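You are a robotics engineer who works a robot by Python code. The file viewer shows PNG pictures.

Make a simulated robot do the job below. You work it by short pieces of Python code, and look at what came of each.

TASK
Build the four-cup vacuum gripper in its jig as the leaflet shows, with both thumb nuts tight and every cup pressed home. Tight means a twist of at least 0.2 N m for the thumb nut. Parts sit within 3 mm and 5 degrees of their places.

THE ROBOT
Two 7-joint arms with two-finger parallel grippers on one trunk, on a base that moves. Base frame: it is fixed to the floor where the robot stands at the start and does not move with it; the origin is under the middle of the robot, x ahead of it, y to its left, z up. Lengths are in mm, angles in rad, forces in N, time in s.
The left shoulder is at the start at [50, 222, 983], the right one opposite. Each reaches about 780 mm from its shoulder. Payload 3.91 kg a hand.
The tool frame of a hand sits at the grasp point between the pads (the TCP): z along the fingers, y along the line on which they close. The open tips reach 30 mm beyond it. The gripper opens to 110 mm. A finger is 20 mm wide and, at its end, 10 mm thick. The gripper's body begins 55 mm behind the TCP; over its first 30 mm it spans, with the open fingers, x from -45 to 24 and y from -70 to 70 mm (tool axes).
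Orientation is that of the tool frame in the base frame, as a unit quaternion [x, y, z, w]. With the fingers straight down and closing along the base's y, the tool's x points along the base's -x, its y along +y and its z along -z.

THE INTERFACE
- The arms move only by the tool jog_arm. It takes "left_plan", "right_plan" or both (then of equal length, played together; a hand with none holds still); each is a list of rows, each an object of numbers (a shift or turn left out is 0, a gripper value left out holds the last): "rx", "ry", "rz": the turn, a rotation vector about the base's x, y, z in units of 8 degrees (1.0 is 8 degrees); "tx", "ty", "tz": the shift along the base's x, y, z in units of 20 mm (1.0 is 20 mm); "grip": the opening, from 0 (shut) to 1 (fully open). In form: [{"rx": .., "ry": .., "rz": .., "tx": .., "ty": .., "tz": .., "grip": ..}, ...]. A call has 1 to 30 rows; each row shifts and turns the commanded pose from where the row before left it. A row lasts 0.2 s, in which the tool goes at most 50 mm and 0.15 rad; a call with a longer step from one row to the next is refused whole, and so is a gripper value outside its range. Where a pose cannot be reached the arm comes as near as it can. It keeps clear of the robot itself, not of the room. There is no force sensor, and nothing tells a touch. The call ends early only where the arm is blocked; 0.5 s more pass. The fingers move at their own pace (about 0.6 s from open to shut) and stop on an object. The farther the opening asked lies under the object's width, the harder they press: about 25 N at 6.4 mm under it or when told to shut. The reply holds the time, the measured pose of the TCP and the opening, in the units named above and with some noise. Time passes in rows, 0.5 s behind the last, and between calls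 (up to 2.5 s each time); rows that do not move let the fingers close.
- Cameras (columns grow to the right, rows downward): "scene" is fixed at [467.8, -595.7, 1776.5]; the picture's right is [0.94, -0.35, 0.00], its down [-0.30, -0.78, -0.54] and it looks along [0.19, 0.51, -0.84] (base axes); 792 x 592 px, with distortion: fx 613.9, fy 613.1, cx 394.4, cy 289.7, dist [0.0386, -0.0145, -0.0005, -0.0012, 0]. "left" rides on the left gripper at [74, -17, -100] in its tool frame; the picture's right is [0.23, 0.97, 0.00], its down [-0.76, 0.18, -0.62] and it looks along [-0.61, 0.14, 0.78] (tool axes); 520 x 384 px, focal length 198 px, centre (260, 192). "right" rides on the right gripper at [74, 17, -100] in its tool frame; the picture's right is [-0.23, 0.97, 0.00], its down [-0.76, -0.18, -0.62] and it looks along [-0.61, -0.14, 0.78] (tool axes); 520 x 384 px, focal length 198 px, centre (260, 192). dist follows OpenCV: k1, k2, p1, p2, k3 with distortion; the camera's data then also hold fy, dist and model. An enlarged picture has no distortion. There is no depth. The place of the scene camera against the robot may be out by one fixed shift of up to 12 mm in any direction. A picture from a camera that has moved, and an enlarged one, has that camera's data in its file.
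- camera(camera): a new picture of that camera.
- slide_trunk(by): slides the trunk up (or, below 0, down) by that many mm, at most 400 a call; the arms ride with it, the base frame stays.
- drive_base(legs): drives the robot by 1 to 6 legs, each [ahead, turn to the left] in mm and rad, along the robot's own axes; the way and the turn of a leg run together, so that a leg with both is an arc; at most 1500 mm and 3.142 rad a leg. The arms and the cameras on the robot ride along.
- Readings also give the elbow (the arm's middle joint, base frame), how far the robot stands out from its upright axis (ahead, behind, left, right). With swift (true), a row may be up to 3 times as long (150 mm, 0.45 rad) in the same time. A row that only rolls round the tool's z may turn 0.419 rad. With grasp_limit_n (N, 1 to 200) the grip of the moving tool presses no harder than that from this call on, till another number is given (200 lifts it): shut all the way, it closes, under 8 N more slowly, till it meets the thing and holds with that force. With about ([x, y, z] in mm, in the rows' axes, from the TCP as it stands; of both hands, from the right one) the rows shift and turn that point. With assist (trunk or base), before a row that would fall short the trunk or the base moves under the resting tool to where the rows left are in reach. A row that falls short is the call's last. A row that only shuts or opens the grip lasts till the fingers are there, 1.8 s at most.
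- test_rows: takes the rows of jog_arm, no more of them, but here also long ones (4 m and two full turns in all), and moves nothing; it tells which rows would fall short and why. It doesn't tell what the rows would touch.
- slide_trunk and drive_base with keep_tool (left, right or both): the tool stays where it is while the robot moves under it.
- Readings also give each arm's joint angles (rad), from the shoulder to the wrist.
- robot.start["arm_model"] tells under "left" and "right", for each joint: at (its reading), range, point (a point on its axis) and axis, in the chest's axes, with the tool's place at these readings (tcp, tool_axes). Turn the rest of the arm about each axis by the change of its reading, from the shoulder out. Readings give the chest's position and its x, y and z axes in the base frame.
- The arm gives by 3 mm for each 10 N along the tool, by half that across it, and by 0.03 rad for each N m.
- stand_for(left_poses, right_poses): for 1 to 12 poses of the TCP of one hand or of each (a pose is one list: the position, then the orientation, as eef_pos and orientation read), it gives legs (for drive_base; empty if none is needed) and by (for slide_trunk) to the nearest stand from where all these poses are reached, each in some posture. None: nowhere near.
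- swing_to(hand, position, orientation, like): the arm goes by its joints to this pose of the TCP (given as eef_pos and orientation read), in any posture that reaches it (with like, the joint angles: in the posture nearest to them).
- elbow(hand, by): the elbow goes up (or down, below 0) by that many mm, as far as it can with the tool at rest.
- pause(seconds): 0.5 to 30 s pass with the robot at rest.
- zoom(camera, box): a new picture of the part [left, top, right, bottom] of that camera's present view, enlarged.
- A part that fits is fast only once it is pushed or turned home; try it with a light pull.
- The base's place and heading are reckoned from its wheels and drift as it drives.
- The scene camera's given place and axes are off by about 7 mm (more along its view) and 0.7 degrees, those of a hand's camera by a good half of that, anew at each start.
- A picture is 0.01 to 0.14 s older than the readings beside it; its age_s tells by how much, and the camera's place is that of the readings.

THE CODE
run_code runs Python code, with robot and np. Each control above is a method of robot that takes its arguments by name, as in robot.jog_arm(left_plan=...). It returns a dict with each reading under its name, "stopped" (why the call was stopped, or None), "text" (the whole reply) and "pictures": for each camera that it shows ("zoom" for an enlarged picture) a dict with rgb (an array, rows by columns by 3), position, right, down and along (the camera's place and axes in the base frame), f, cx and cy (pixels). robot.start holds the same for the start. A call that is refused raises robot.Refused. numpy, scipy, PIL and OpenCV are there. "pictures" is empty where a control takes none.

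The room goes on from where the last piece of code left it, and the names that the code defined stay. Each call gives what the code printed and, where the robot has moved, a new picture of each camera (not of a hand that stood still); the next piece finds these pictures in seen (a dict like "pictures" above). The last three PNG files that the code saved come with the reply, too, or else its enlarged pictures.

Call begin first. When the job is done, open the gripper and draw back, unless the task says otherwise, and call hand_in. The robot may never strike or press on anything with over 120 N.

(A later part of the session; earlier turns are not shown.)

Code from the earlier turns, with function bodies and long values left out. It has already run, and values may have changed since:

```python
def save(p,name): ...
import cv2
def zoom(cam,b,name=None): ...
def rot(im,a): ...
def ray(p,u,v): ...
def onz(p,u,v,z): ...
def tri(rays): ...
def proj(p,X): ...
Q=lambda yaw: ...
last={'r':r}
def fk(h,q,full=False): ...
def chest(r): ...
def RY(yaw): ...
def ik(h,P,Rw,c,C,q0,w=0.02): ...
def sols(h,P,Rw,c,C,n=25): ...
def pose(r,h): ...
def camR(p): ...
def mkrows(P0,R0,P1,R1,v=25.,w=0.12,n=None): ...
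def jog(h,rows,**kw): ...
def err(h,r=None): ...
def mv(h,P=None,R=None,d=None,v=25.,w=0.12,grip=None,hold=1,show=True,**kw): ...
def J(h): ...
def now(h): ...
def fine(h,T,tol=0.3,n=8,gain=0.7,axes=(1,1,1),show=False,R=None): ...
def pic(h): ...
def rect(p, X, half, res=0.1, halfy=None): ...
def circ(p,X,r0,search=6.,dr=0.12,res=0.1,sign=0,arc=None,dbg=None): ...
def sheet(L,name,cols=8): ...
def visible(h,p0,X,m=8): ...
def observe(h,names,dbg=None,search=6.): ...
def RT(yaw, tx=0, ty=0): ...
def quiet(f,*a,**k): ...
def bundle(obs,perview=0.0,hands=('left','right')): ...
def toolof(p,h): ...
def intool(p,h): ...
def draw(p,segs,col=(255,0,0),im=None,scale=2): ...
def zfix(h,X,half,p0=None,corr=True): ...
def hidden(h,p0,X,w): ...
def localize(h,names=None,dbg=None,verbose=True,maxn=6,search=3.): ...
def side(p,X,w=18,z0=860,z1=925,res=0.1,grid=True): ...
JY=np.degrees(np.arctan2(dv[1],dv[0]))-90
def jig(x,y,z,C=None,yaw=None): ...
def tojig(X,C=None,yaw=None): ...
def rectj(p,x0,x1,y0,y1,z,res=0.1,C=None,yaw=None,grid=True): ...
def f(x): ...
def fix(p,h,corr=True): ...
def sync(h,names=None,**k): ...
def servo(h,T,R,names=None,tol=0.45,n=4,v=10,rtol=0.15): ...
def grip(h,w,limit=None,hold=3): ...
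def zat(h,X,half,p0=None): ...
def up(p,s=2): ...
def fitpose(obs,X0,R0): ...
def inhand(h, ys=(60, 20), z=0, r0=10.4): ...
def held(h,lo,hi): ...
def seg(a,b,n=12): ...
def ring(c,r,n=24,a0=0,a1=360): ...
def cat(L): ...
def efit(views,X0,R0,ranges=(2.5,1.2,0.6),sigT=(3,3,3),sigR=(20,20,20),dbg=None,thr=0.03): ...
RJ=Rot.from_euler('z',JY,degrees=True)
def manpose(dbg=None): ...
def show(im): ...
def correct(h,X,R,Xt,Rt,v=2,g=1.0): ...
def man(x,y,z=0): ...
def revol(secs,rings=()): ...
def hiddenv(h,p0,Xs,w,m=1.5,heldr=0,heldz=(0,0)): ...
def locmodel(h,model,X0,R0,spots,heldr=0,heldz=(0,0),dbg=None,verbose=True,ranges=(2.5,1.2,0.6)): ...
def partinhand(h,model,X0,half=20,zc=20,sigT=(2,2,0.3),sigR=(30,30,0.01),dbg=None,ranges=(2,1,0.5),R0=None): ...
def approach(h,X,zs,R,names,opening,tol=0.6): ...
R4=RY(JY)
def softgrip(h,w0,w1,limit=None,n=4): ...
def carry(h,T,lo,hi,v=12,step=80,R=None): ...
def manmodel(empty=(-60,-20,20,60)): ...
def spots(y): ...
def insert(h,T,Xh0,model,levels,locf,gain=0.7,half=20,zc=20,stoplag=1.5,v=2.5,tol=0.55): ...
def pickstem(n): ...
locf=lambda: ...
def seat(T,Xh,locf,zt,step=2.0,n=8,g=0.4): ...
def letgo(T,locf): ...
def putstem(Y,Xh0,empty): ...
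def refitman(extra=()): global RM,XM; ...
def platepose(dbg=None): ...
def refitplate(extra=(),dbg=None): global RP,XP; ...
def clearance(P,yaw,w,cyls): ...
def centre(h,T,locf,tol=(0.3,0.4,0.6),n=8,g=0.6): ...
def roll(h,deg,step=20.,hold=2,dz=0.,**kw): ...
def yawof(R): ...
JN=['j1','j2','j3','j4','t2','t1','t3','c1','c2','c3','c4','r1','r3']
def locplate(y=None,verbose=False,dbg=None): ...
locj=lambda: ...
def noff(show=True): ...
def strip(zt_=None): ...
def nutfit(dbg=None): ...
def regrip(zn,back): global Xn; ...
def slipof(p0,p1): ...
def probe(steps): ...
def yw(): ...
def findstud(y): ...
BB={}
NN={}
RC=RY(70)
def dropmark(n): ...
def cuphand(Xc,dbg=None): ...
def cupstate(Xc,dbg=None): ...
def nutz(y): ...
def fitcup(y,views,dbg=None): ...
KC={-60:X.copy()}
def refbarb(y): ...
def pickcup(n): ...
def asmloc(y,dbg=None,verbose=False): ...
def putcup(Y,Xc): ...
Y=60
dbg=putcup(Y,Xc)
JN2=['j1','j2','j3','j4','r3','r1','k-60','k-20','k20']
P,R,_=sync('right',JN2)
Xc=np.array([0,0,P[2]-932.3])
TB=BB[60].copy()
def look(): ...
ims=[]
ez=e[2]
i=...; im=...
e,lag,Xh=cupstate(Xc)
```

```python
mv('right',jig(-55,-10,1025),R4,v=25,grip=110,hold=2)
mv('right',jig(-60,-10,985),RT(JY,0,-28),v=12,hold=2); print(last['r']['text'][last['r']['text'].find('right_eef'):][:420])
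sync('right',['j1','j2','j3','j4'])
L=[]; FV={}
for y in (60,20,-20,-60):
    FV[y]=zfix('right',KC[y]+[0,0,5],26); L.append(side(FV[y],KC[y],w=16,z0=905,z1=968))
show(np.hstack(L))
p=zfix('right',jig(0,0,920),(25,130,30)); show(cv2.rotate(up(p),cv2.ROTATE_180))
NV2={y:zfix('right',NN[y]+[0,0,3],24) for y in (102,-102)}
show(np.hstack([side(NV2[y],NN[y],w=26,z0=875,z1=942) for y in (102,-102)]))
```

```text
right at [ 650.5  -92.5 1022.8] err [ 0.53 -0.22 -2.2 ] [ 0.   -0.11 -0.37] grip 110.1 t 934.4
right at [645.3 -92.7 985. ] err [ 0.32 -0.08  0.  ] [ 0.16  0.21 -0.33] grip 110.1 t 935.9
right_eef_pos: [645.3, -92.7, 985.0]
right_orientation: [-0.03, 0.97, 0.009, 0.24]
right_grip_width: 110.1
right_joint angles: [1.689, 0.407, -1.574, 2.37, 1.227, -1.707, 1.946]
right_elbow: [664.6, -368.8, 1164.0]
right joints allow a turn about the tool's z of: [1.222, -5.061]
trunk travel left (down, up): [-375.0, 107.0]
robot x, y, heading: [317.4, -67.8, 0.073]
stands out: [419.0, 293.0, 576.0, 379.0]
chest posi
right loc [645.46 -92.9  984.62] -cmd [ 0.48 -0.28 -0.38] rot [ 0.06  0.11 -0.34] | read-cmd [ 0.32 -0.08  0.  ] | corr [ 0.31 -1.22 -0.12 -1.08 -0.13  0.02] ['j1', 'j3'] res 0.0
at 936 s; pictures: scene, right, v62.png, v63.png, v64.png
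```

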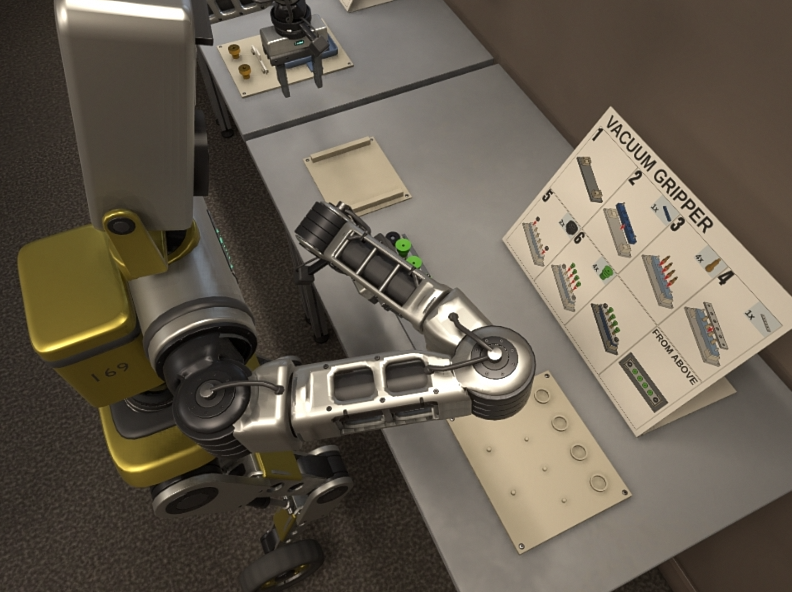

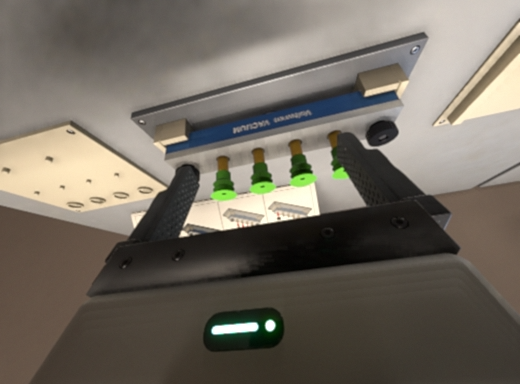

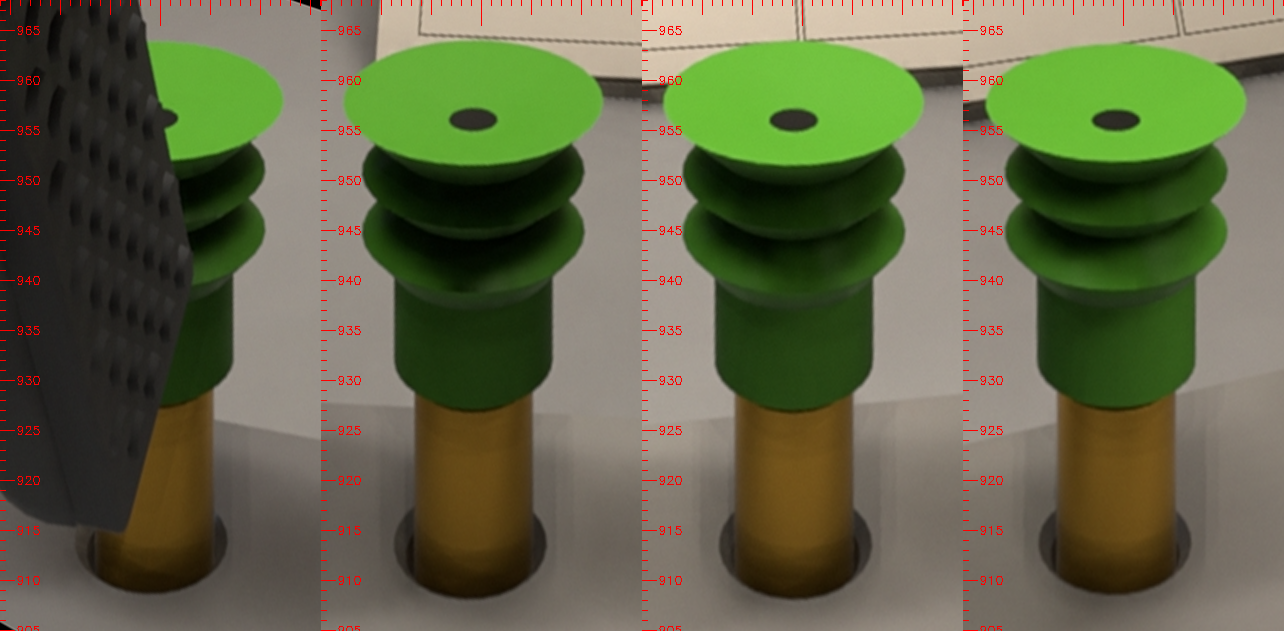

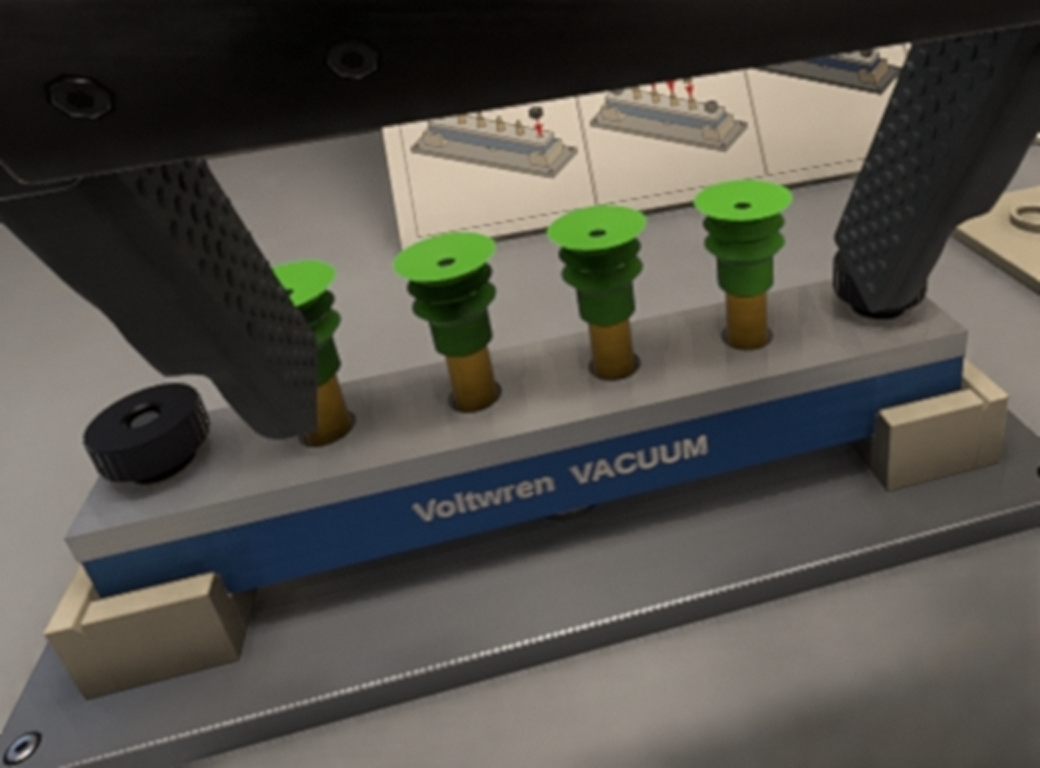

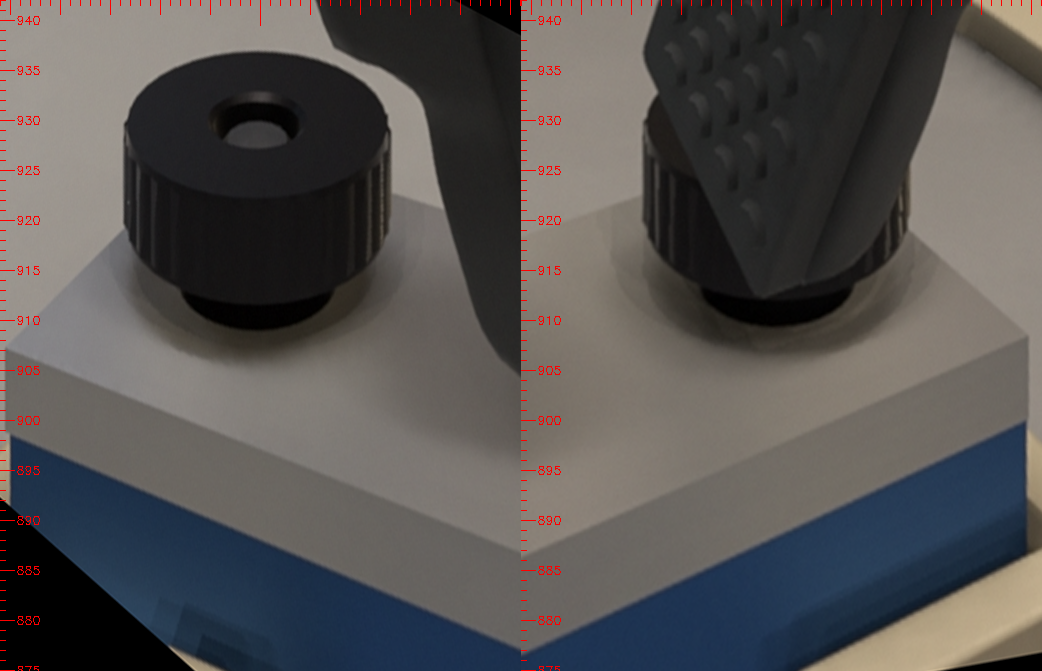

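```python
mv('right',jig(-60,-10,1040),R4,v=15,hold=1)
mv('right',[640,-430,1050],R4,v=30,grip=110,hold=2)
mv('left',[640,360,1050],v=20,grip=110,hold=4)
last['r']=robot.pause(seconds=2)
pp=cat([seg((-20,-118,0),(20,-118,0)),seg((-20,-118,0),(-20,118,0),60),seg((-20,-118,-8),(-20,118,-8),40),seg((20,-118,0),(20,-90,0),8),seg((-20,-118,-8),(20,-118,-8))])
v=[(zfix('scene',jig(0,-60,914),(25,65,10)),pp),(zfix('scene',jig(0,70,914),(25,60,10)),pp)]+[(p,pp) for p in NV2.values()]
X,R_,q=efit(v,jig(0,0,914),RJ,sigT=(1,1,2),sigR=(10,3,5),ranges=(1.5,0.8,0.5)); print('plate in jig',tojig(X),(RJ.inv()*R_).as_euler('xyz',degrees=True),q)
for y in KC: fitcup(y,[FV[y],zfix('scene',KC[y]+[0,0,13],20)])
show(zfix('scene',jig(0,0,915),(45,150,30)))
```

```text
right at [ 647.1  -92.1 1038.6] err [ 2.12  0.52 -1.4 ] [0.34 0.24 0.09] grip 110.1 t 937.5
right at [ 639.4 -430.9 1047.4] err [-0.6 -0.9 -2.6] [0.34 0.13 0.09] grip 110.1 t 940.4
left at [ 639.9  362.6 1049.8] err [-0.1  2.6 -0.2] [ 0.22 -0.18 -0.06] grip 110.0 t 941.7
plate in jig [ -0.19   0.47 914.01] [-0.02  0.06 -0.02] (0.009, 0.98, 235)
cup -60 [ -0.09 -59.77 932.05] [ 0.02  0.05 -0.  ] (0.037, 0.95, 92)
cup -20 [  0.31 -19.48 932.03] [ 0.13 -0.03  0.  ] (0.041, 0.95, 92)
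cup 20 [  0.42  20.15 931.95] [ 0.16  0.09 -0.  ] (0.056, 0.95, 92)
cup 60 [  0.22  60.07 932.04] [0.2  0.24 0.  ] (0.059, 0.83, 84)
at 944 s; pictures: scene, right, left, v65.png
```

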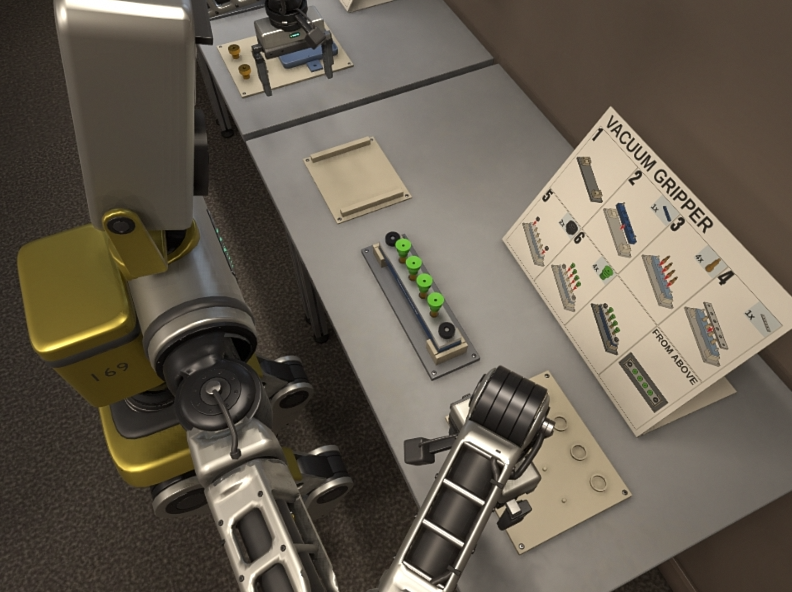

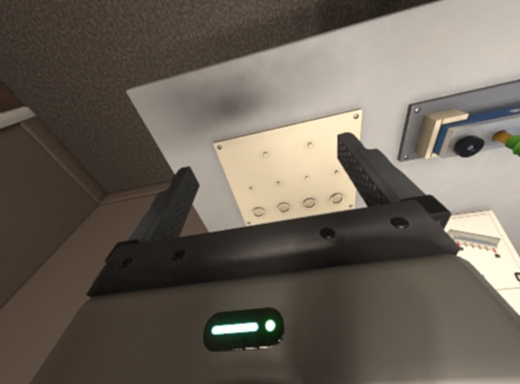

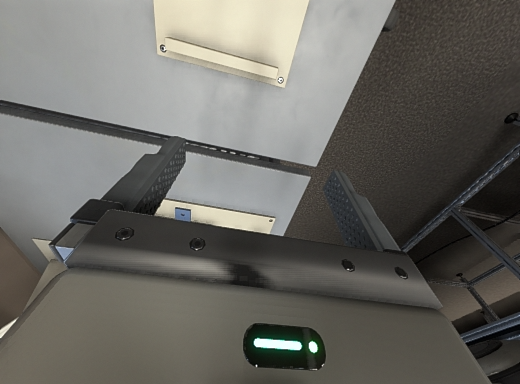

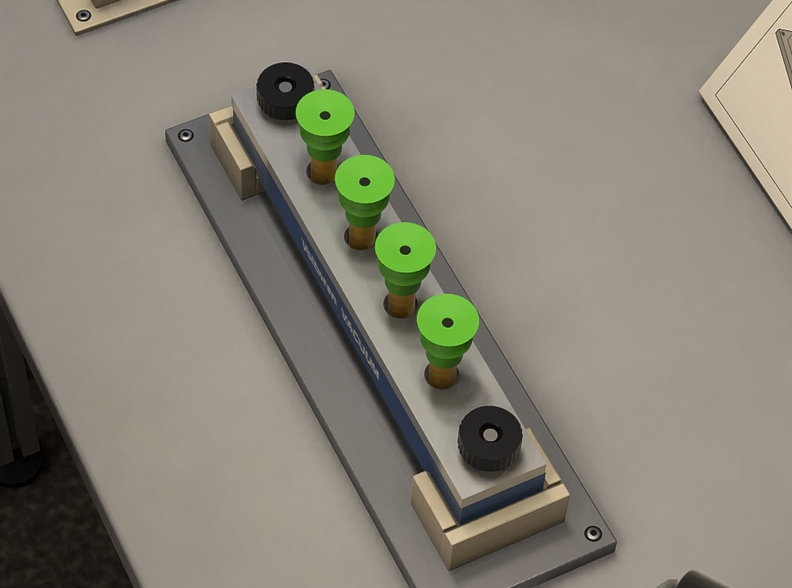

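Request:
hand_in()

```text
Handed in.
```

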